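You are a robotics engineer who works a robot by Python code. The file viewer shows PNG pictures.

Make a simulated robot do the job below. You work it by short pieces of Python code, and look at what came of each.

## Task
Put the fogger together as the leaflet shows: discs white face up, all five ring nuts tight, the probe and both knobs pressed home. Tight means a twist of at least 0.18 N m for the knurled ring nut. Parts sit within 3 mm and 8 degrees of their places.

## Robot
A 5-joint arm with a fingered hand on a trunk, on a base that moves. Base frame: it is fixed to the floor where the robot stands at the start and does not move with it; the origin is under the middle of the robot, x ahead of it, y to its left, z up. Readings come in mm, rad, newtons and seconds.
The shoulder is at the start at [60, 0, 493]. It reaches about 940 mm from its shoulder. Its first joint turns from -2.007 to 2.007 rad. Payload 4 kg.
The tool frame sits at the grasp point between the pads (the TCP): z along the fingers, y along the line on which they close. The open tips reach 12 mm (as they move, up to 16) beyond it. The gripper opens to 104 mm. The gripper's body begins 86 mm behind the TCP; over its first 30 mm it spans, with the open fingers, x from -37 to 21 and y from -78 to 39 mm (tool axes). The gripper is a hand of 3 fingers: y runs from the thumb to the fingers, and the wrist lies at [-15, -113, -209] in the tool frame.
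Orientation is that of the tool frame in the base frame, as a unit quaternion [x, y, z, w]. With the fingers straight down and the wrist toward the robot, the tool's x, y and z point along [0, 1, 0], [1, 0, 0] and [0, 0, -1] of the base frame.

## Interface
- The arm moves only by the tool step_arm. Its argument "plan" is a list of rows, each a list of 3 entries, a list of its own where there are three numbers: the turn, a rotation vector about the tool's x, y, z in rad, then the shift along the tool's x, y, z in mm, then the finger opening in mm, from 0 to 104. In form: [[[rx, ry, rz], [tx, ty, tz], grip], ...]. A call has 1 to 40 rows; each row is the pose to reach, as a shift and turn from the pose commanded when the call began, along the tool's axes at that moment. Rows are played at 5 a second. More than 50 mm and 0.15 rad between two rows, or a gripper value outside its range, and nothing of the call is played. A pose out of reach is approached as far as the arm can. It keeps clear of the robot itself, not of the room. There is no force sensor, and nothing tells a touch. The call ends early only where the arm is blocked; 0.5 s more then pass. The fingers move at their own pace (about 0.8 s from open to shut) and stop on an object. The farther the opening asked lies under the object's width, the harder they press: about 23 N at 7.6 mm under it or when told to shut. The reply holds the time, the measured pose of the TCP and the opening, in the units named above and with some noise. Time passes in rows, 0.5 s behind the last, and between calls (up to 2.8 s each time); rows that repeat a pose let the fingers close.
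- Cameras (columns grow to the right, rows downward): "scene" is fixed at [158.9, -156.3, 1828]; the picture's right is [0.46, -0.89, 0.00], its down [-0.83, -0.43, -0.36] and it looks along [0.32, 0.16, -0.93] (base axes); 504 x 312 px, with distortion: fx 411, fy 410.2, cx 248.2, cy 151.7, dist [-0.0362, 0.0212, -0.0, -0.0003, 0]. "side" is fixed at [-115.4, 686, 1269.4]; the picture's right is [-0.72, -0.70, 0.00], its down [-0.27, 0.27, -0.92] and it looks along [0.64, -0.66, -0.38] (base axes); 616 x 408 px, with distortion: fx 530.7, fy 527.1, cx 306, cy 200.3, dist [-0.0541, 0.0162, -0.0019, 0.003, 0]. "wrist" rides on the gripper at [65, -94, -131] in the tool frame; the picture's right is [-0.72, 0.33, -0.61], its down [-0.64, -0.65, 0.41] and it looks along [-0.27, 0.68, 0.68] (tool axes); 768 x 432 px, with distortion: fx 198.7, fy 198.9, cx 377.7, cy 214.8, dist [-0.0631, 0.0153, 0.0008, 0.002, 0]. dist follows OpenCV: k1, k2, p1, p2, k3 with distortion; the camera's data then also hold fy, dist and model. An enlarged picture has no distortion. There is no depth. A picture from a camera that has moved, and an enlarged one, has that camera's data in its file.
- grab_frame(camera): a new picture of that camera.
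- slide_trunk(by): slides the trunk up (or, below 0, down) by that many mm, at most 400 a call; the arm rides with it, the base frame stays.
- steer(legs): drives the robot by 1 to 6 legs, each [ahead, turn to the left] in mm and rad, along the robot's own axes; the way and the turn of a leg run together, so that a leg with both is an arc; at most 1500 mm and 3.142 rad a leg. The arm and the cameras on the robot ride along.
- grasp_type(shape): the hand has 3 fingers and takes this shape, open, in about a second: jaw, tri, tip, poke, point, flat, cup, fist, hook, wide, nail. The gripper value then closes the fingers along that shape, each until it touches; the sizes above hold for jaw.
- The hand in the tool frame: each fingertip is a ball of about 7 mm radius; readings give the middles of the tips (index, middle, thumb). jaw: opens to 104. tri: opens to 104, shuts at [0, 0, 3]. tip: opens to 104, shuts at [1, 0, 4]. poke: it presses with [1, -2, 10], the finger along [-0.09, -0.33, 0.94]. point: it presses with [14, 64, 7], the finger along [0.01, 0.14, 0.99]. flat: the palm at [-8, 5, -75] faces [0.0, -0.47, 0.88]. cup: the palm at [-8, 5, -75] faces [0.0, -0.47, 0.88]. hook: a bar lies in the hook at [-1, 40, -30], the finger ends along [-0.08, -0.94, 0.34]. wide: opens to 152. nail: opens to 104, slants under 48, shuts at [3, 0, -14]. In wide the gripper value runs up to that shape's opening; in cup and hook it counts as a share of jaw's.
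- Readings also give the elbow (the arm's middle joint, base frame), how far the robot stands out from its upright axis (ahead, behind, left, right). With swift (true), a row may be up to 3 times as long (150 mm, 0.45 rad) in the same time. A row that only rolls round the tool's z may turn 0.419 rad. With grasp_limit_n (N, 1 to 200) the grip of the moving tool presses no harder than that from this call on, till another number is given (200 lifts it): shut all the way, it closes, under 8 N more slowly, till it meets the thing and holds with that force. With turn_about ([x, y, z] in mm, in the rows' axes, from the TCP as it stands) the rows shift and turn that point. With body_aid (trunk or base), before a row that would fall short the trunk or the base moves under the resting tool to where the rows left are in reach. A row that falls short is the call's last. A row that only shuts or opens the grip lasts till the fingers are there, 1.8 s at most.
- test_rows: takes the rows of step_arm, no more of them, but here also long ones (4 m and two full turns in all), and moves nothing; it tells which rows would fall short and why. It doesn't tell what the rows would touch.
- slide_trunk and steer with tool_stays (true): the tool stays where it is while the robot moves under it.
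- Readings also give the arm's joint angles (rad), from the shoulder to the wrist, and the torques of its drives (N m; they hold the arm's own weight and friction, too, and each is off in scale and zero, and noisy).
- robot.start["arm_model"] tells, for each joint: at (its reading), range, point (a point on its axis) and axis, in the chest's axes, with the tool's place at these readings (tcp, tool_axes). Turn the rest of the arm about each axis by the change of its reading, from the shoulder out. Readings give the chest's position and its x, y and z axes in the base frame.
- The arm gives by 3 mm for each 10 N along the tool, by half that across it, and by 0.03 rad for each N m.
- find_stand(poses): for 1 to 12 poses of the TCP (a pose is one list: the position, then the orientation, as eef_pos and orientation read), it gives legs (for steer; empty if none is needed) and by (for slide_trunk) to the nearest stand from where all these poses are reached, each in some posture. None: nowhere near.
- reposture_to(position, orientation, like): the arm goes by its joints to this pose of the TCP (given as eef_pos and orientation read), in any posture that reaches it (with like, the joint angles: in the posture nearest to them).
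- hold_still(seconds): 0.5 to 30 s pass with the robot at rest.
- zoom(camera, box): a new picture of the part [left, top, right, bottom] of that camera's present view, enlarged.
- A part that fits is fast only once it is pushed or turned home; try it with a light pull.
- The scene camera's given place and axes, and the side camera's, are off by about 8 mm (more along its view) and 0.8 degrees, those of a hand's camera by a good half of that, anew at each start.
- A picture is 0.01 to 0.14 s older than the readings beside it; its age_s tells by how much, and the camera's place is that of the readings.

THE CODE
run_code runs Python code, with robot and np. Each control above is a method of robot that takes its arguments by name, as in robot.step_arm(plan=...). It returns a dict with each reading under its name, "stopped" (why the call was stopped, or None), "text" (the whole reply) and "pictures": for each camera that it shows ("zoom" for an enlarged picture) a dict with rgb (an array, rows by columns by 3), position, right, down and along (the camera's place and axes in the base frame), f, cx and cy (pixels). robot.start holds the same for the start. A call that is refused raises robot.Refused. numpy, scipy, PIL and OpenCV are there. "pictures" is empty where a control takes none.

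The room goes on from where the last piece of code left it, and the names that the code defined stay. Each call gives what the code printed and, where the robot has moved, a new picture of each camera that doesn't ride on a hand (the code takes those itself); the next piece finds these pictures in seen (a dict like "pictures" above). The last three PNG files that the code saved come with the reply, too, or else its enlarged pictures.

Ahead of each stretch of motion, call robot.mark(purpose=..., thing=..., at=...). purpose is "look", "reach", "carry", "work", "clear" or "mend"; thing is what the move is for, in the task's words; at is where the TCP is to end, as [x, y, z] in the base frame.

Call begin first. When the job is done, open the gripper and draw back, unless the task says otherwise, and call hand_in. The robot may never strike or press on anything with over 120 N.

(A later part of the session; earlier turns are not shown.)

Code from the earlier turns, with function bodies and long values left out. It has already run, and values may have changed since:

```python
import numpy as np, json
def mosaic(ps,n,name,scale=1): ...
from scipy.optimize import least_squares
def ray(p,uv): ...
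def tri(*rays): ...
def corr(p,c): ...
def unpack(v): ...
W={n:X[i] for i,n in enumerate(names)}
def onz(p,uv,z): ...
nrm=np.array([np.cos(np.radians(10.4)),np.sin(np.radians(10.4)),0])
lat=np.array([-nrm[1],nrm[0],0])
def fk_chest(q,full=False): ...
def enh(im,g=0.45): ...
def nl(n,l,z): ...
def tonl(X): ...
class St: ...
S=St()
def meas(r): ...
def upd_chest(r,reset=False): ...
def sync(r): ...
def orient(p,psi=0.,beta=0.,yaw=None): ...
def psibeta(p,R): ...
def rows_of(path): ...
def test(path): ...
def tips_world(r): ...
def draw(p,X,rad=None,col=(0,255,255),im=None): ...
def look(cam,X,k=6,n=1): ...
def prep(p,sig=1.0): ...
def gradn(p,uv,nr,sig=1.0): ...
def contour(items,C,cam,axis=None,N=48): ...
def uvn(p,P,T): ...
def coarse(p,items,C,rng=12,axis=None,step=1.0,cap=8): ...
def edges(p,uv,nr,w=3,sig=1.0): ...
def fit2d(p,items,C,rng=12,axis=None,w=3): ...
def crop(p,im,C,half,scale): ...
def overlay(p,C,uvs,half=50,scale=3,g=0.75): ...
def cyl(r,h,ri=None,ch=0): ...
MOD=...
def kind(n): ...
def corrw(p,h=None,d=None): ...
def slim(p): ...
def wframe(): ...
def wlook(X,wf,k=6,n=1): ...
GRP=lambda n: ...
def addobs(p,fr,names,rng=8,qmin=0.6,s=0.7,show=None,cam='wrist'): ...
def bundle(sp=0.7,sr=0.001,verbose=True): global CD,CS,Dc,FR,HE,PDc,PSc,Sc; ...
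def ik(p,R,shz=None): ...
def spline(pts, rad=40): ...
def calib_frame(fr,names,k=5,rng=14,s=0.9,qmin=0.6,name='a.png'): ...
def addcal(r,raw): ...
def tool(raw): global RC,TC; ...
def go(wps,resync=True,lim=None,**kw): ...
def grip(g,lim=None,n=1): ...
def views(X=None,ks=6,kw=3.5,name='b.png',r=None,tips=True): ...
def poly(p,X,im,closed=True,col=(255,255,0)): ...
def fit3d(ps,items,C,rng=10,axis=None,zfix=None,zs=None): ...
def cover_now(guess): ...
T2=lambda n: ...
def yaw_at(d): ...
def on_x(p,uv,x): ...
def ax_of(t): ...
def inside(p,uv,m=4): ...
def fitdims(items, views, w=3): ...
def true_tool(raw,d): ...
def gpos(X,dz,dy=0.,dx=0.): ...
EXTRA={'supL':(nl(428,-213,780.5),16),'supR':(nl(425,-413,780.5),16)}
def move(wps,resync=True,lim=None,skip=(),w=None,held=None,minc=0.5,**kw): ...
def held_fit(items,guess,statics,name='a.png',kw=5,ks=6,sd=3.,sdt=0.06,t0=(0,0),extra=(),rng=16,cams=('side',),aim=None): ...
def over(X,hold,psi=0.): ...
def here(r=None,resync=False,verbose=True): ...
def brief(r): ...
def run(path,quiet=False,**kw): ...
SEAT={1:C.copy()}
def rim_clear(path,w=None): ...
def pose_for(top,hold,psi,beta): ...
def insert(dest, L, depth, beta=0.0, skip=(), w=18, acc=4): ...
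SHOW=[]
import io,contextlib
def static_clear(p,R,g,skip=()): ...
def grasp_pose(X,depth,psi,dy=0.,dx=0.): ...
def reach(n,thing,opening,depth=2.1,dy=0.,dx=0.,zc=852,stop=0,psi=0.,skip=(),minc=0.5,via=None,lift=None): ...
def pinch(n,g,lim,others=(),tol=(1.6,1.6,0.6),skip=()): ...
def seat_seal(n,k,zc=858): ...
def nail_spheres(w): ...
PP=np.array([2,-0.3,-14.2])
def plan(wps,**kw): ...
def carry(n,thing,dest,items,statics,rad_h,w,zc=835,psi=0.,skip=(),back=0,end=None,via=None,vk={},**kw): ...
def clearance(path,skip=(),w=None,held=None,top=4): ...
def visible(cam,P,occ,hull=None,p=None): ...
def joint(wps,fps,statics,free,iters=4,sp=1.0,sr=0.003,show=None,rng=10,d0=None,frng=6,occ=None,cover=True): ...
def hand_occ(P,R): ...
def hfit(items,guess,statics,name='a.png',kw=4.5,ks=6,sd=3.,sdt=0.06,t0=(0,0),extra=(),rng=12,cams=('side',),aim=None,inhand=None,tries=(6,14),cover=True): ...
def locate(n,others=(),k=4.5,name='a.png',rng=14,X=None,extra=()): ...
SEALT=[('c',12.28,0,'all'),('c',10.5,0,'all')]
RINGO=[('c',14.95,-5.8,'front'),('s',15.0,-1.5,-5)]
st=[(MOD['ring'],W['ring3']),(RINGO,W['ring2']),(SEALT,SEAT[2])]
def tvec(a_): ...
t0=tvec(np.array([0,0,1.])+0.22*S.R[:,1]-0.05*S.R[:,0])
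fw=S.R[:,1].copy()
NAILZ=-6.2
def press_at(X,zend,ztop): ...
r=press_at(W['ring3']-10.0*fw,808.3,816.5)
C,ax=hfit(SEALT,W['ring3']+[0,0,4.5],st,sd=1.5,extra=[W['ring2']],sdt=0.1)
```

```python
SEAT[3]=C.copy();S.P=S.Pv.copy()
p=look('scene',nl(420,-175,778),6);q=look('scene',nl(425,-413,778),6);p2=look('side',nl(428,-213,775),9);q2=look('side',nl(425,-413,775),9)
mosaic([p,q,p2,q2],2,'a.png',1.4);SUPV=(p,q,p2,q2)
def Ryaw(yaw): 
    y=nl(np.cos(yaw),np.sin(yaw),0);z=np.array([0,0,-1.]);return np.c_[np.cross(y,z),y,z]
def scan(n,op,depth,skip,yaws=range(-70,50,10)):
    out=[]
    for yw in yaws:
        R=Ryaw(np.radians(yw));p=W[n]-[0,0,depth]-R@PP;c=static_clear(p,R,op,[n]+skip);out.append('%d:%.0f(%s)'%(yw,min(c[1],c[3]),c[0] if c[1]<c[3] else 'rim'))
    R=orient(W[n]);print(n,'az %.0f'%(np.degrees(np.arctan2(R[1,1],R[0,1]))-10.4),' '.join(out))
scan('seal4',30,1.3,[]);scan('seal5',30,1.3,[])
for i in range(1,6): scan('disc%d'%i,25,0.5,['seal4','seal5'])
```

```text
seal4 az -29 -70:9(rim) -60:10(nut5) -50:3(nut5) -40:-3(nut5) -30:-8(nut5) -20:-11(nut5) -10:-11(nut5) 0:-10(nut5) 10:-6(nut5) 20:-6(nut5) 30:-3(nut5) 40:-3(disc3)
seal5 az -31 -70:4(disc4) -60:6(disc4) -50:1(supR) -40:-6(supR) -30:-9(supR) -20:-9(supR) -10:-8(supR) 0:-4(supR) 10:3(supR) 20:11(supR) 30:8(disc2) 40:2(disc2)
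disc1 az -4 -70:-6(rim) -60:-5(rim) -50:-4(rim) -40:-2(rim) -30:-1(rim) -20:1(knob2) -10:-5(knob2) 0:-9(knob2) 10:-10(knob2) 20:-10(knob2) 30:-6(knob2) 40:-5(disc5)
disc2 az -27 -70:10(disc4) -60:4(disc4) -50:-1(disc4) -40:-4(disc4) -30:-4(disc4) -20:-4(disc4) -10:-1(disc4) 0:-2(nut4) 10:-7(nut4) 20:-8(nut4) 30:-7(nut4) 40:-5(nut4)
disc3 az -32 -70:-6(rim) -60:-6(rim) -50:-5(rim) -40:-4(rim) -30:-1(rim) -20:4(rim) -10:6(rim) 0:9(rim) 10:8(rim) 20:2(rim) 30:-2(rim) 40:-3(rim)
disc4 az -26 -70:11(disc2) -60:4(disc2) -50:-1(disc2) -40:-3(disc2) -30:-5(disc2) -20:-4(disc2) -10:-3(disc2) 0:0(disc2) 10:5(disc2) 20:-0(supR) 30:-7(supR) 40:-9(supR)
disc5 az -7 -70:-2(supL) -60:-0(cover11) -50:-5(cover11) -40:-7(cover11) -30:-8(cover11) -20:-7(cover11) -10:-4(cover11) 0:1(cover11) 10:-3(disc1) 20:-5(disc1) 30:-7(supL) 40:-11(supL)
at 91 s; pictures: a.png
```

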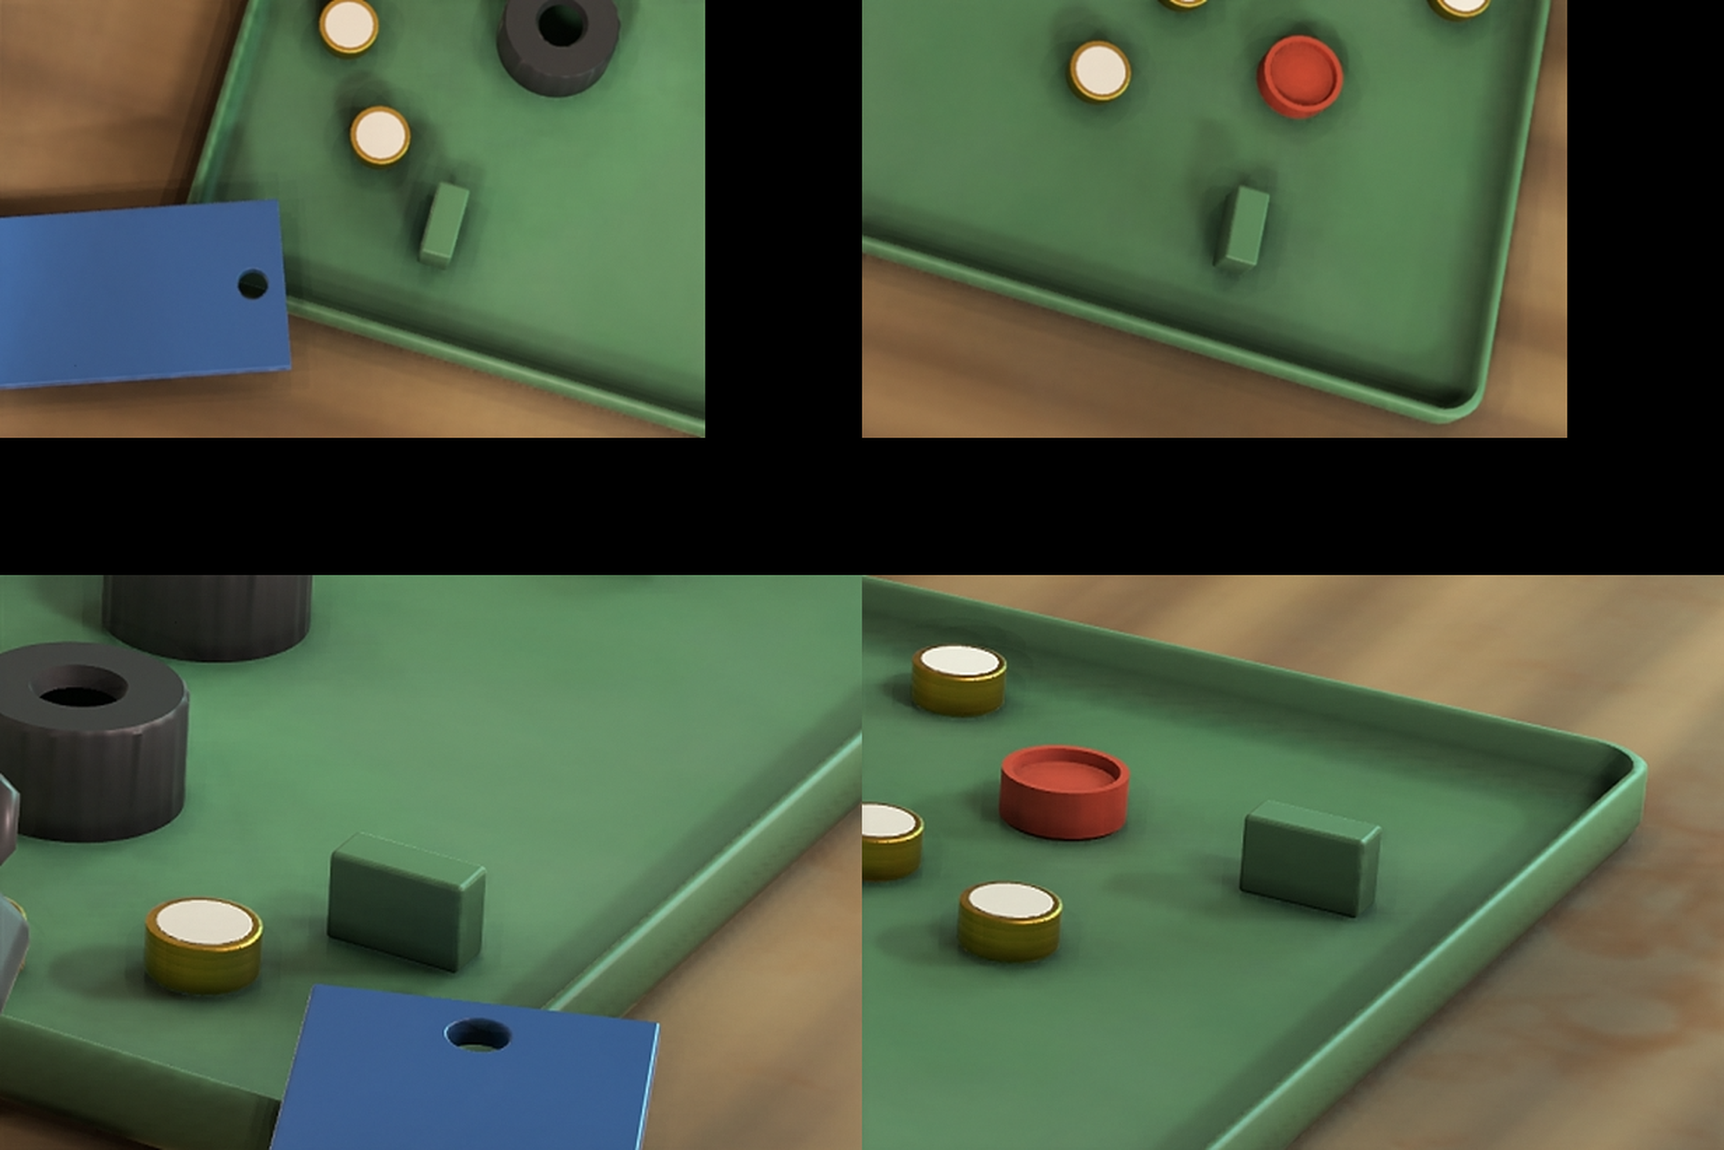

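```python
p,q,p2,q2=SUPV
def topc(pa,ua,pb,ub): 
    X,e=tri(ray(pa,np.array(ua)/1.4),ray(pb,np.array(ub)/1.4));return X,e[0]
L=[topc(p,(440,182),p2,(331,851-575)),topc(p,(469,190),p2,(358,833-575)),topc(p,(448,259),p2,(486,868-575)),topc(p,(419,251),p2,(460,886-575))]
Rr_=[topc(q,(1240-862,186),q2,(1245-862,814-575)),topc(q,(1270-862,193),q2,(1268-862,800-575)),topc(q,(1257-862,264),q2,(1383-862,826-575)),topc(q,(1227-862,257),q2,(1360-862,841-575))]
print([(tonl(x),round(e,1)) for x,e in L+Rr_])
for k in('supL','supR'): EXTRA.pop(k,None)
for nm,Lx in(('supL',L),('supR',Rr_)):
    c=np.mean([x for x,e in Lx],0)
    for i,dn in enumerate((-7.5,0,7.5)): EXTRA[nm+str(i)]=(c+dn*nrm,5.7)
cb=onz(p,np.array([277,200])/1.4,778.3);cf=onz(p,np.array([291,368])/1.4,778.3);print('cover end',tonl(cb),tonl(cf))
ax_c=nl(-np.sin(np.radians(20.3)),np.cos(np.radians(20.3)),0)
for k in [k for k in EXTRA if k.startswith('cover')]: del EXTRA[k]
for i,s_ in enumerate(np.linspace(27,334,10)): EXTRA['cover%d'%i]=((cb+cf)/2+ax_c*s_-[0,0,s_*0.0383],27.5)
for i,t in enumerate(np.linspace(0.1,0.9,5)): EXTRA['coverE%d'%i]=(cb*(1-t)+cf*t+ax_c*5.5,6)
def opt(n,op,depth,skip,psis=range(-35,36,5),dys=(-2,0,2)):
    out=[]
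    for ps in psis:
        b=None
        for dy in dys:
            p,R=grasp_pose(W[n],depth,np.radians(ps),dy);c=static_clear(p,R,op,[n]+skip);v=min(c[1],c[3])
            if b is None or v>b[0]: b=(v,dy,c[0] if c[1]<c[3] else 'rim',c[2][0])
        out.append('%d:%.1f/%d(%s %s)'%((ps,)+b))
    print(n,' '.join(out))
opt('seal4',30,1.3,[]);opt('seal5',30,1.3,[])
for i in range(1,6): opt('disc%d'%i,25,0.0,['seal4','seal5'])
```

```text
[(array([ 439.04, -198.54,  779.82]), 0.2), (array([ 439.08, -208.06,  779.25]), 0.0), (array([ 415.44, -207.2 ,  779.77]), 0.1), (array([ 415.36, -197.75,  780.41]), 0.2), (array([ 437.05, -418.74,  779.7 ]), 0.2), (array([ 436.98, -428.27,  779.48]), 0.4), (array([ 413.91, -428.3 ,  779.54]), 0.3), (array([ 414.05, -418.88,  779.55]), 0.3)]
cover end [ 418.97 -150.57  778.3 ] [ 368.26 -169.04  778.3 ]
seal4 -35:7.9/-2(rim t) -30:9.7/-2(rim i) -25:8.0/-2(nut5 i) -20:4.5/-2(nut5 i) -15:1.2/-2(nut5 i) -10:-1.9/-2(nut5 i) -5:-5.6/-2(nut5 i) 0:-7.5/-2(nut5 i) 5:-10.0/-2(nut5 i) 10:-10.6/-2(nut5 i) 15:-10.6/-2(nut5 i) 20:-9.9/-2(nut5 i) 25:-7.7/-2(nut5 i) 30:-5.7/-2(nut5 i) 35:-2.8/-2(nut5 i)
seal5 -35:7.3/2(disc4 t) -30:8.8/2(disc4 t) -25:9.6/0(disc4 t) -20:9.6/-2(disc3 i) -15:8.4/-2(disc3 i) -10:6.2/-2(supR2 t) -5:2.3/-2(supR2 t) 0:-1.5/-2(supR2 t) 5:-5.1/2(supR2 t) 10:-6.9/2(supR2 t) 15:-8.0/-2(supR2 t) 20:-8.2/2(supR2 t) 25:-9.0/-2(supR2 t) 30:-7.7/2(supR2 t) 35:-4.6/2(supR2 t)
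disc1 -35:-1.9/2(nut1 m) -30:0.2/2(nut1 m) -25:1.9/2(rim m) -20:3.9/2(rim i) -15:2.5/-2(knob2 i) -10:-0.7/-2(knob2 i) -5:-3.6/-2(knob2 i) 0:-6.2/-2(knob2 i) 5:-8.5/-2(knob2 i) 10:-8.4/-2(knob2 i) 15:-8.5/-2(knob2 i) 20:-8.4/-2(knob2 i) 25:-6.8/-2(knob2 i) 30:-5.5/-2(disc5 t) 35:-5.0/2(disc5 t)
disc2 -35:2.8/-2(disc4 t) -30:-0.1/-2(disc4 t) -25:-2.1/-2(disc4 t) -20:-2.4/0(disc4 t) -15:-2.9/2(disc4 t) -10:-3.3/2(disc4 t) -5:-3.7/2(disc4 t) 0:-3.6/2(disc4 t) 5:-3.2/2(disc4 t) 10:-2.6/2(disc4 t) 15:-1.6/2(disc4 t) 20:-1.8/-2(nut4 i) 25:-4.7/-2(nut4 i) 30:-7.7/-2(nut4 i) 35:-8.2/-2(nut4 i)
disc3 -35:-6.0/-2(rim t) -30:-5.3/-2(rim t) -25:-5.1/-2(rim t) -20:-4.7/-2(rim t) -15:-4.4/0(rim t) -10:-4.1/-2(rim t) -5:-3.1/-2(rim t) 0:-1.2/-2(rim i) 5:1.3/-2(rim i) 10:4.1/-2(rim i) 15:7.1/-2(rim i) 20:10.4/-2(rim i) 25:13.8/-2(rim i) 30:17.4/-2(rim i) 35:16.8/2(rim i)
disc4 -35:9.0/2(disc2 i) -30:5.5/-2(disc2 i) -25:2.4/-2(disc2 i) -20:-0.3/-2(disc2 i) -15:-2.1/-2(disc2 i) -10:-3.0/-2(disc2 i) -5:-3.3/-2(disc2 i) 0:-3.3/-2(disc2 i) 5:-3.1/-2(disc2 i) 10:-2.5/-2(disc2 i) 15:-1.7/-2(disc2 i) 20:0.1/-2(disc2 i) 25:2.9/-2(disc2 i) 30:6.4/2(disc2 i) 35:10.4/2(disc2 i)
disc5 -35:-6.4/2(coverE0 t) -30:-5.9/2(coverE0 t) -25:-4.6/2(coverE0 t) -20:-3.3/2(coverE0 t) -15:-1.0/2(coverE0 t) -10:1.5/2(nut1 m) -5:2.7/0(coverE1 t) 0:5.4/0(coverE1 t) 5:3.5/2(disc1 i) 10:0.0/2(disc1 i) 15:-2.8/2(disc1 i) 20:-3.6/-2(disc1 i) 25:-4.0/-2(disc1 i) 30:-4.6/-2(disc1 i) 35:-5.0/-2(supL0 t)
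at 91 s; pictures: none, as the robot has not moved
```

```python
def nail_pose(X,hgt,gap,psi,dy=0.):
    # X: top centre of a part of height hgt; nails gap over its bottom
    p=X.copy()
    for i in range(4):
        R=orient(p,psi);lam=np.arcsin(abs(R[2,0]));H=7.3*np.cos(lam)+3.5*np.sin(lam)
        q=X-R@[2,-0.3,-11]+R[:,1]*dy;q[2]=X[2]-hgt+gap+H-(R@PP)[2];p=q
    return p,orient(p,psi)
def reach(n,thing,opening,pose,zc=835,stop=0,psi=0.,skip=(),minc=0.5,via=None,lift=None):
    tgt,Rg=pose
    robot.mark(purpose='reach',thing=thing,at=tgt.tolist())
    ps0,b0=psibeta(S.P,S.R)
    up=S.P.copy();up[2]=lift or zc;ab=tgt.copy();ab[2]=zc
    wps=[(up,ps0,b0*0.7,S.grip)]+(via or [])+[(ab,psi,0,opening),(tgt+[0,0,stop],psi,0,opening)]
    print('  at grasp',static_clear(tgt,Rg,opening,(n,)+tuple(skip)))
    r=move(wps,resync=False,skip=(n,'floor')+tuple(skip),rad=[25]+[60]*len(via or [])+[42],acc=11,minc=minc);S.tgt=tgt;S.psi=psi
    return r
def pinch(n,g,lim,others=(),tol=(1.6,1.8),ztol=(-0.7,0.9),skip=(),extra=()):
    P,R=locate(n,others,extra=extra);S.P=P.copy()
    assert max(S.Q.values())>0.55
    e=S.tgt-P
    if e[2]<-6:
        r=move([(S.tgt,S.psi,0,S.grip)],resync=False,skip=(n,'floor')+tuple(skip),acc=7,minc=-1);P,R=locate(n,others,extra=extra);S.P=P.copy();e=S.tgt-P
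    if np.any(abs((R.T@e)[:2])>tol) or not ztol[0]<e[2]<ztol[1]:
        r=run([(S.tgt,orient(S.tgt,S.psi),S.grip)]);print('  trimmed',tonl(e))
    return grip(g,lim)
SHOW.clear()
psi=np.radians(-20)
r=reach('seal4','red seal',31,nail_pose(W['seal4'],10.1,1.2,psi,-1.5),psi=psi,stop=20,zc=842)
r=pinch('seal4',0,5,['nut5','nut4','disc2'],extra=[W['nut4']])
C,ax=hfit(MOD['seal'],W['seal4']-S.R[:,1],[(MOD['nut'],W['nut4']),(MOD['nut'],W['nut5'])],extra=[W['nut4']],sd=2)
```

```text
at grasp ('nut5', 5.2, 'index', np.float64(11.3))
  clearance [('postR', (-10.1, 'thumb', 6)), ('ring3', (6.7, 'thumb', 0)), ('nut5', (11.2, 'index', 19)), ('base', (12.4, 'index', 0))]
Traceback (most recent call last):
  File "code63", line 29, in <module>
    r=reach('seal4','red seal',31,nail_pose(W['seal4'],10.1,1.2,psi,-1.5),psi=psi,stop=20,zc=842)
  File "code63", line 16, in reach
    r=move(wps,resync=False,skip=(n,'floor')+tuple(skip),rad=[25]+[60]*len(via or [])+[42],acc=11,minc=minc);S.tgt=tgt;S.psi=psi
  File "code32", line 42, in move
    if c[0][1][0]<minc: raise RuntimeError('too close')
                        ^^^^^^^^^^^^^^^^^^^^^^^^^^^^^^^
RuntimeError: too close
at 91 s; pictures: none, as the robot has not moved
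```

```python
def quiet(f,*a,**k):
    with contextlib.redirect_stdout(io.StringIO()): return f(*a,**k)
def route(first,last,g,w=None,held=None,skip=(),rad0=25,rad1=42,need=14,**pk):
    # first: list of waypoints to leave by, last: list to arrive by; find the shortest bow that clears posts and leaflet
    a,b=first[-1],last[0];la,lb=a[0]@lat,b[0]@lat;cands=[[]]
    if (la+25)*(lb+25)<0:
        t=(-25-la)/(lb-la);m=a[0]+(b[0]-a[0])*t;ps=a[1]+(b[1]-a[1])*t;n0=m@nrm
        cands+=[[(m+nrm*(n-n0),ps,0,g)] for n in(500,515,530,545) if n>n0+5]+[[(m*[1,1,0]+[0,0,z],ps,0,g)] for z in(890,905,930,960) if z>m[2]]
    best=None
    for via in cands:
        wps=first+via+last;rad=[rad0]*len(first)+[70]*len(via)+[rad1]*len(last)
        path=plan(wps,rad=rad,**pk);c=dict(quiet(clearance,path,tuple(skip)+('floor',),w,held,top=99));mid=[v[0] for k,v in c.items() if k in('postR','leaflet','sp1','sp2') and 3<v[2]<len(path)-6]
        L=np.linalg.norm(np.diff([S.P]+[p for p,_,_ in path],axis=0),axis=1).sum();sc=L+50*max(0,need-min(mid+[99]))
        if best is None or sc<best[0]: best=(sc,wps,rad)
    return best[1],best[2]
def reach(n,thing,opening,pose,zc=835,stop=0,psi=0.,skip=(),minc=0.5,lift=None,w=None):
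    tgt,Rg=pose
    robot.mark(purpose='reach',thing=thing,at=tgt.tolist())
    ps0,b0=psibeta(S.P,S.R)
    up=S.P.copy();up[2]=lift or zc;ab=tgt.copy();ab[2]=zc
    sk=(n,)+tuple(skip)
    wps,rad=route([(up,ps0,b0*0.7,S.grip)],[(ab,psi,0,opening),(tgt+[0,0,stop],psi,0,opening)],opening,skip=sk,acc=11,w=w)
    print('  at grasp',static_clear(tgt,Rg,opening,sk),'via',[tonl(x[0]) for x in wps[1:-2]])
    r=move(wps,resync=False,skip=sk+('floor',),rad=rad,acc=11,minc=minc,w=w);S.tgt=tgt;S.psi=psi
    return r
def carry(n,thing,dest,items,statics,rad_h,w,zc=835,psi=0.,skip=(),back=0,end=None,vk={},lift=None,above=20,**kw):
    S.hold=S.Rv.T@(S.C-S.Pv);S.P=0.5*(S.P+S.Pv)
    if n in W: del W[n]
    tgt=over(dest,S.hold,psi);robot.mark(purpose='carry',thing=thing,at=(tgt-[0,0,end or 5]).tolist())
    up=S.P-back*S.R[:,1];up[2]=lift or zc;ab=tgt.copy();ab[2]=max(zc,tgt[2]+above)
    ps0=psibeta(S.P,S.R)[0];S.heldgeo=(S.hold,)+tuple(rad_h);pk={'acc':9,**vk}
    wps,rad=route([(up,ps0,0,S.grip)],[(ab,psi,0,S.grip),(tgt,psi,0,S.grip)],S.grip,w=w,held=S.heldgeo,skip=skip,rad0=35,rad1=25,**pk)
    r=move(wps,w=w,held=S.heldgeo,skip=('floor',)+tuple(skip),rad=rad,resync=False,**pk)
    S.psi=psi
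    return hfit(items,None,statics,inhand=S.hold,**kw)
r=reach('seal4','red seal',31,nail_pose(W['seal4'],10.1,1.2,psi,-1.5),psi=psi,stop=20,zc=842)
r=pinch('seal4',0,5,['nut5','nut4','disc2'],extra=[W['nut4']])
C,ax=hfit(MOD['seal'],W['seal4']-S.R[:,1],[(MOD['nut'],W['nut4']),(MOD['nut'],W['nut5'])],extra=[W['nut4']],sd=2)
```

```text
at grasp ('nut5', 5.2, 'index', np.float64(11.3)) via [array([515., -25., 842.])]
  clearance [('ring3', (6.7, 'thumb', 0)), ('nut5', (11.2, 'index', 19)), ('base', (12.4, 'index', 0)), ('postR', (18.7, 'thumb', 6))]
t 95.7 stop None w 30.3 tips [2.7, 21.7, -13.9] [2.3, -23.0, -15.2] q [1.747, 0.668, 1.473, 0.311, 0.438] tq [-0.37, -12.75, -10.66, -0.44, 0.04] z 892.7
  read nl [ 565.01 -449.57  779.34] dP(nl) [ 0.93 -0.23  0.18] dR(nl mrad) [-1.55  4.68  0.26]
  seen: tool-cmd [-0.36 -0.32 -0.51] seal4 in tool [-1.77  1.17  4.04] [0.98, 0.45]
  clearance [('nut5', (5.2, 'index', 3)), ('disc3', (17.4, 'middle', 3)), ('nut4', (21.3, 'thumb', 3)), ('disc2', (23.1, 'thumb', 3))]
t 97.0 stop None w 30.3 tips [2.7, 21.7, -13.9] [2.3, -23.0, -15.2] q [1.747, 0.698, 1.48, 0.272, 0.438] tq [-0.27, -12.77, -10.32, -0.52, 0.01] z 892.7
  read nl [ 566.89 -450.69  760.01] dP(nl) [ 2.81 -1.35  0.85] dR(nl mrad) [-1.    7.33  1.72]
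  seen: tool-cmd [ 0.49 -0.43  0.27] seal4 in tool [  2.83   0.53 -14.63] [0.97, 0.37]
t 98.1 stop None w 21.5 tips [3.1, 17.2, -14.7] [2.2, -18.8, -15.3] q [1.747, 0.698, 1.48, 0.272, 0.438] tq [-0.16, -13.1, -10.08, -0.51, 0.02] z 892.7
  read nl [ 567.07 -450.73  759.8 ] dP(nl) [ 2.5  -0.97  0.37] dR(nl mrad) [-0.93  7.44  1.73]
  part nl [ 564.43 -448.32  775.74] tilt [1.51 0.54] in tool [  4.89  -1.47 -16.41] tool-cmd [ 0.52  0.12 -0.81] {(0, 2): 0.91, (1, 0): 0.48, (2, 2): 0.78}
at 98 s; pictures: scene, side, a.png
```

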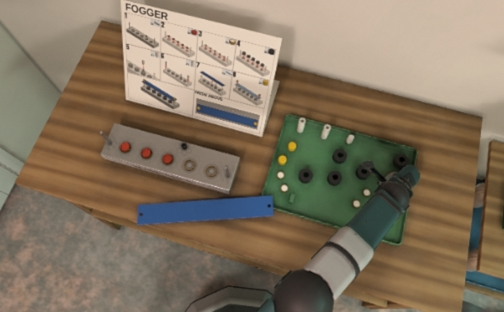

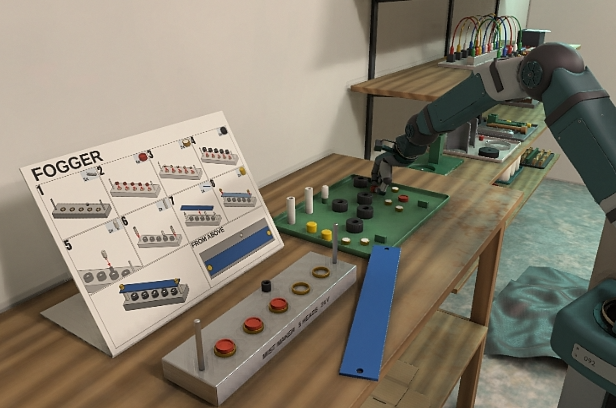

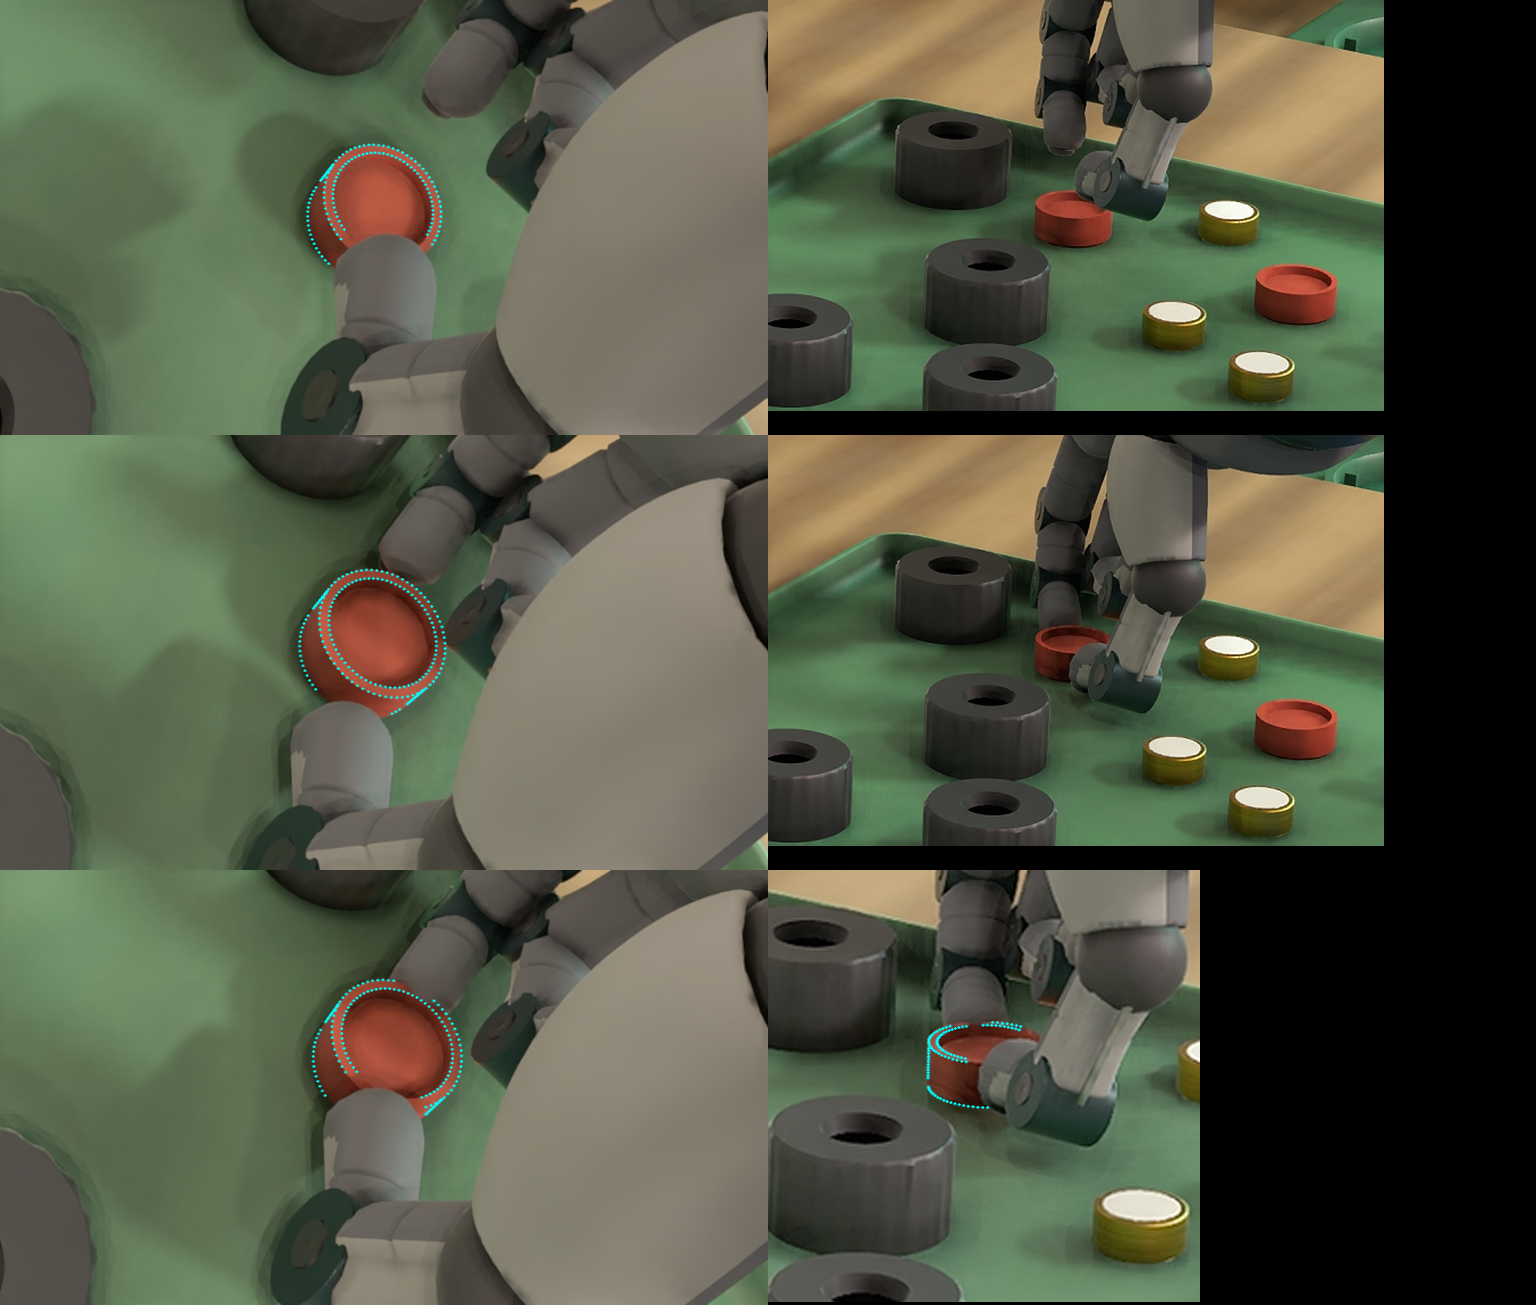

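```python
def lift_check(items,L,dz=14,statics=(),extra=()):
    S.hold=S.Rv.T@(S.C-S.Pv);S.P=0.5*(S.P+S.Pv)
    r=run([(S.P+[0,0,dz*k],S.R.copy(),S.grip) for k in(0.25,0.65,1)]);here(r,verbose=False)
    C,ax=hfit(items,None,list(statics),inhand=S.hold,sdt=.15,extra=extra)
    assert np.degrees(np.hypot(*ax[:2]))<7 and min(S.Qh[:1])>0.6 and np.linalg.norm(S.Rv.T@(C-S.Pv)-S.hold)<2.5
def ring_statics(k):
    st=[(MOD['ring'],W['ring%d'%k])] if k not in SEAT else [(RINGO,W['ring%d'%k]),(SEALT,SEAT[k])];ex=[]
    j=k-1 if k>1 else None
    if j: st+=[(RINGO,W['ring%d'%j]),(SEALT,SEAT[j])];ex=[W['ring%d'%j]]
    return st,ex
robot.mark(purpose='carry',thing='red seal into ring 4',at=(W['ring4']+[0,0,-6]).tolist())
lift_check(MOD['seal'],10.1)
st,ex=ring_statics(4)
C,ax=carry('seal4','red seal into ring 4',W['ring4']+[0,0,15.5],MOD['seal'],st,(12.3,10),20,zc=840,skip=('ring4',),psi=S.psi,extra=ex)
print('off bottom',tonl(C-10.1*ax-W['ring4']))
```

```text
t 99.1 stop None w 18.2 tips [2.8, 15.9, -12.7] [1.7, -17.7, -14.8] q [1.747, 0.679, 1.471, 0.302, 0.438] tq [-0.29, -12.9, -10.55, -0.46, 0.01] z 892.7
  part nl [ 565.34 -448.25  788.28] tilt [2.97 2.48] in tool [  5.19  -1.05 -14.39] tool-cmd [ 0.32 -0.   -0.  ] {(0, 0): 0.95, (1, 0): 0.84}
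  clearance [('postR', (-7.5, 'thumb', 14)), ('nut5', (8.4, 'index', 0)), ('base', (10.7, 'held', 19)), ('sock', (22.1, 'index', 19))]
Traceback (most recent call last):
  File "code65", line 15, in <module>
    C,ax=carry('seal4','red seal into ring 4',W['ring4']+[0,0,15.5],MOD['seal'],st,(12.3,10),20,zc=840,skip=('ring4',),psi=S.psi,extra=ex)
         ~~~~~^^^^^^^^^^^^^^^^^^^^^^^^^^^^^^^^^^^^^^^^^^^^^^^^^^^^^^^^^^^^^^^^^^^^^^^^^^^^^^^^^^^^^^^^^^^^^^^^^^^^^^^^^^^^^^^^^^^^^^^^^^^^
  File "code64", line 34, in carry
    r=move(wps,w=w,held=S.heldgeo,skip=('floor',)+tuple(skip),rad=rad,resync=False,**pk)
  File "code32", line 42, in move
    if c[0][1][0]<minc: raise RuntimeError('too close')
                        ^^^^^^^^^^^^^^^^^^^^^^^^^^^^^^^
RuntimeError: too close
at 99 s; pictures: scene, side, a.png
```

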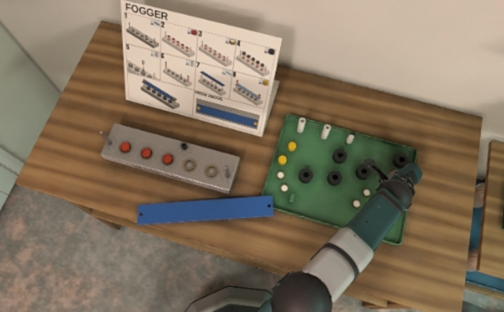

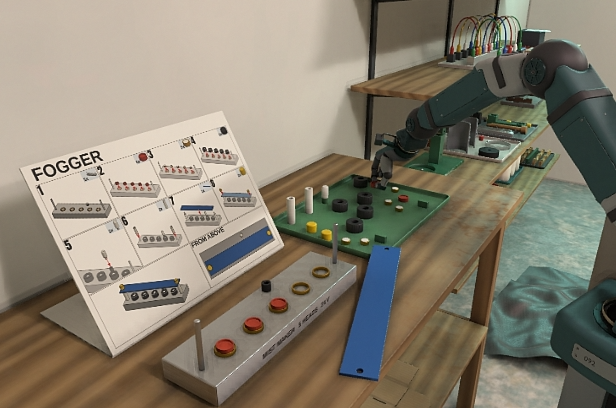

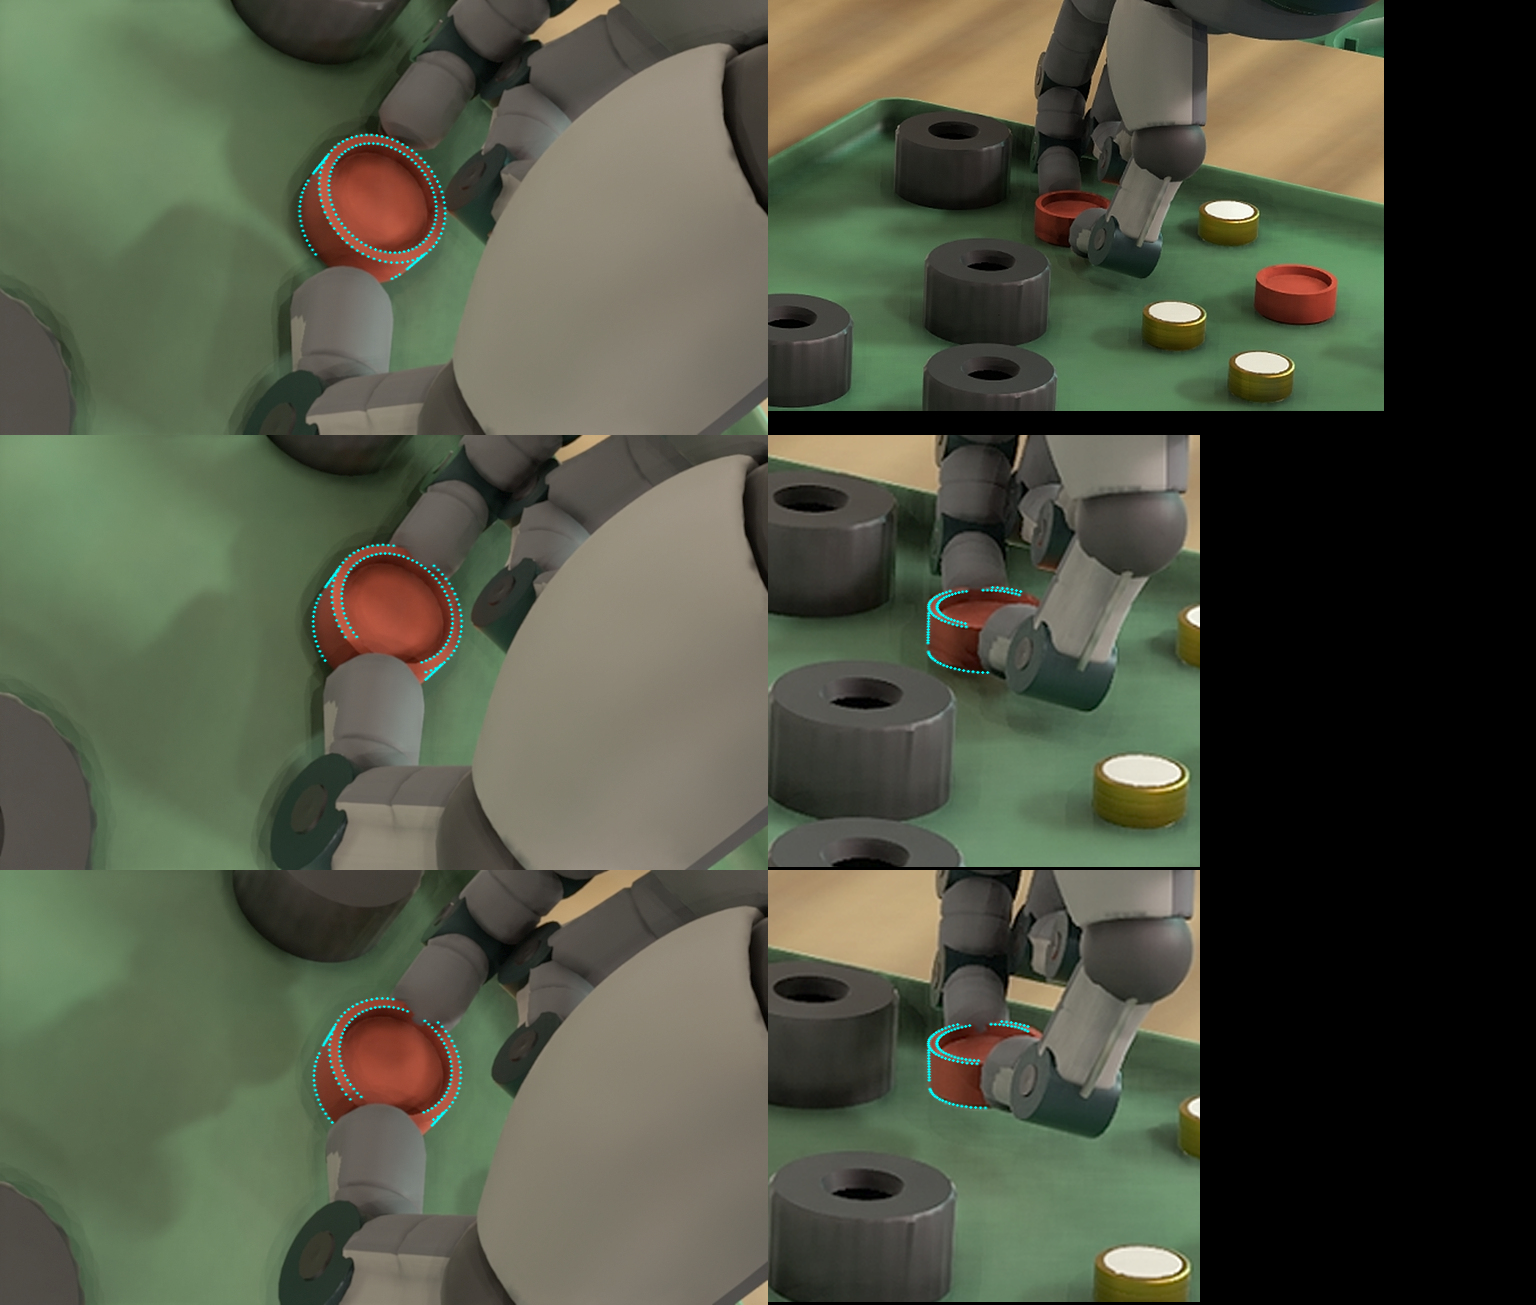

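```python
def route(first,last,g,w=None,held=None,skip=(),rad0=25,rad1=42,need=14,**pk):
    a,b=first[-1],last[0];la,lb=a[0]@lat,b[0]@lat;cands=[[]]
    if (la+25)*(lb+25)<0:
        def at(l,n=None,z=None):
            t=(l-la)/(lb-la);m=a[0]+(b[0]-a[0])*t;ps=a[1]+(b[1]-a[1])*t
            if n: m=m+nrm*(n-m@nrm)
            if z: m[2]=z
            return (m,ps,0,g)
        lmax=max(la,lb)
        for l in(-25,0,20):
            if l<lmax-3: cands+=[[at(l,n)] for n in(500,520,540)]
        if lmax<200: cands+=[[at(lmax-1e-3,n)] for n in(510,530)]
        cands+=[[at(-25,None,z)] for z in(890,905,930,960) if z>at(-25)[0][2]]
    best=None
    for via in cands:
        wps=first+via+last;rad=[rad0]*len(first)+[70]*len(via)+[rad1]*len(last)
        path=plan(wps,rad=rad,**pk);c=dict(quiet(clearance,path,tuple(skip)+('floor',),w,held,top=99));mid=[v[0] for k,v in c.items() if k in('postR','leaflet','sp1','sp2')]
        L=np.linalg.norm(np.diff([S.P]+[p for p,_,_ in path],axis=0),axis=1).sum();sc=L+30*max(0,need-min(mid+[99]))
        if best is None or sc<best[0]: best=(sc,wps,rad)
        if not via and min(mid+[99])>=need: break
    return best[1],best[2]
S.P=S.Pv.copy()
C,ax=carry('seal4','red seal into ring 4',W['ring4']+[0,0,15.5],MOD['seal'],st,(12.3,10),20,zc=840,skip=('ring4',),psi=S.psi,extra=ex)
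print('off bottom',tonl(C-10.1*ax-W['ring4']))
```

```text
clearance [('nut5', (8.3, 'index', 0)), ('base', (10.7, 'held', 19)), ('postR', (16.6, 'thumb', 13)), ('sock', (22.1, 'index', 19))]
t 103.6 stop None w 18.2 tips [2.8, 15.9, -12.7] [1.7, -17.7, -14.8] q [0.86, 0.216, 2.107, 0.129, 0.443] tq [-0.29, -7.96, -9.76, -0.57, 0.04] z 892.7
  read nl [431.21  81.89 804.35] dP(nl) [ 0.3  -0.32  1.14] dR(nl mrad) [-0.48  6.7  -3.68]
  part nl [429.15  83.86 819.34] tilt [0.29 5.14] in tool [  5.54  -0.84 -14.09] tool-cmd [-1.02  0.19  1.06] {(0, 0): 0.41, (0, 1): 0.44, (0, 2): 0.98, (0, 3): 0.9, (1, 0): 0.44, (1, 1): 0.58, (1, 2): 0.99, (1, 3): 0.92, (2, 3): 0.84}
off bottom [-0.74 -0.27  6.32]
at 104 s; pictures: scene, side, a.png
```

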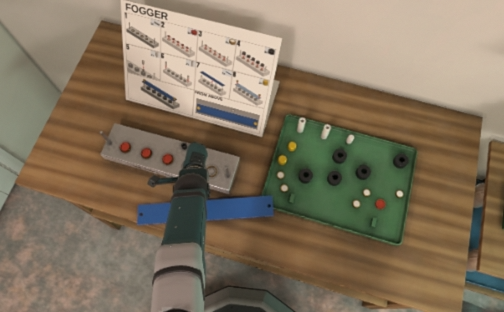

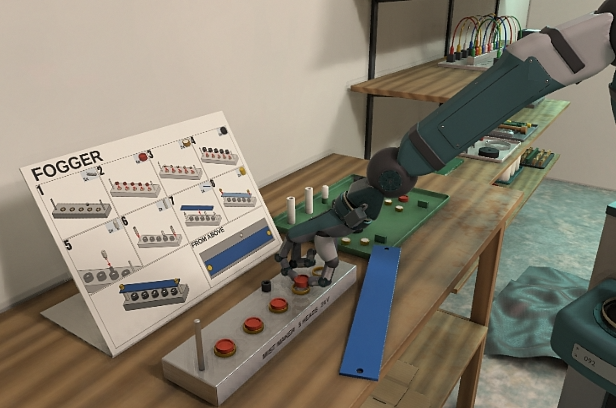

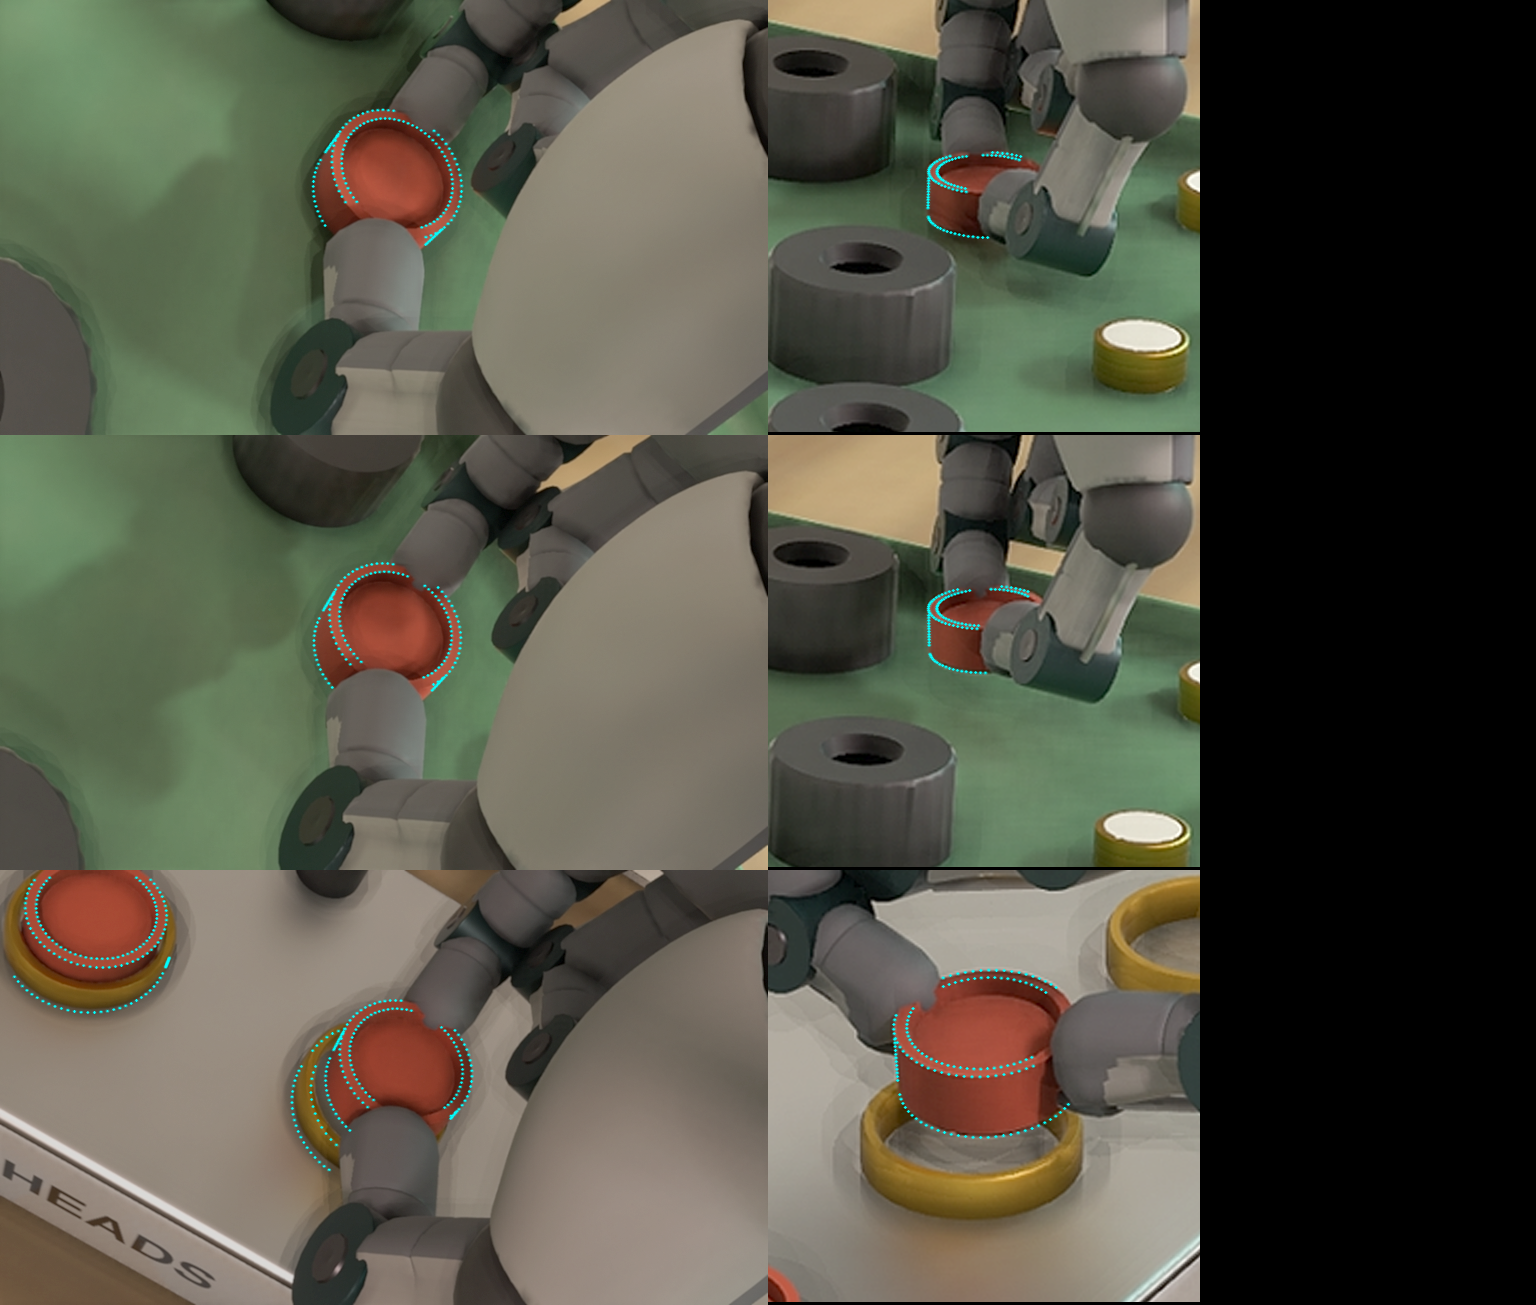

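```python
def level(axt,p,psi0,beta0=0.):
    s=least_squares(lambda v:(orient(p,v[0],v[1])@axt)[:2],[psi0,beta0]);return s.x
def insert(dest,L,depth,skip=(),w=20,acc=4,fix=2.0,lim=None):
    S.P=S.Pv.copy();S.hold=S.Rv.T@(S.C-S.Pv);axt=S.Rv.T@S.ax;botl=S.hold-L*axt
    ps,be=psibeta(S.P,S.R)
    if np.degrees(np.hypot(*S.ax[:2]))>fix:
        dR=S.R.T@S.Rv;ps,be=level(dR@axt,S.P,ps,be);print('  levelled psi,beta',np.degrees([ps,be]))
    dR=S.R.T@S.Rv
    tgt=pose_for(dest-[0,0,depth],dR@botl,ps,be);dz=(S.C-L*S.ax)[2]-(dest[2]-depth);mid=tgt+[0,0,0.7*dz]
    S.psi=ps;S.beta=be;S.axt=axt
    return move([(mid,ps,be,S.grip),(tgt,ps,be,S.grip)],w=w,skip=('floor',)+tuple(skip),resync=False,acc=acc,rad=1.5,vmax=20,wmax=0.06,lim=lim)
r=insert(W['ring4'],10.1,1.4,skip=('ring4',))
C,ax=hfit(MOD['seal'],None,st,inhand=S.hold,extra=ex,tries=(4,8))
off=C-10.1*ax-W['ring4'];print('off bottom',tonl(off))
if np.hypot(*off[:2])<0.7 and off[2]<0.3:
    robot.mark(purpose='clear',thing='red seal',at=S.P.tolist())
    r=grip(31)
    C,ax=hfit(SEALT,W['ring4']+[0,0,4.5],st,sd=1.5,extra=ex);print('seated',tonl(C-W['ring4']))
```

```text
levelled psi,beta [-25.31  -0.39]
  clearance [('base', (5.2, 'thumb', 6)), ('ring5', (22.6, 'middle', 6)), ('sock', (22.7, 'index', 0)), ('postR', (37.8, 'palm', 6))]
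t 105.3 stop None w 18.3 tips [2.8, 15.9, -12.7] [1.7, -17.7, -14.8] q [0.864, 0.222, 2.154, 0.033, 0.56] tq [-0.43, -6.92, -7.89, -0.34, -0.02] z 892.7
  read nl [431.95  83.39 797.82] dP(nl) [1.31 0.34 1.3 ] dR(nl mrad) [-4.18  2.69  0.31]
  part nl [430.44  84.03 812.24] tilt [0.42 0.92] in tool [  5.66  -0.5  -14.  ] tool-cmd [0.34 0.62 0.62] {(0, 0): 0.38, (0, 1): 0.44, (0, 2): 0.97, (0, 3): 0.89, (1, 0): 0.39, (1, 1): 0.43, (1, 2): 0.98, (1, 3): 0.89, (2, 3): 0.79}
off bottom [ 0.52  0.64 -0.83]
at 105 s; pictures: scene, side, a.png
```

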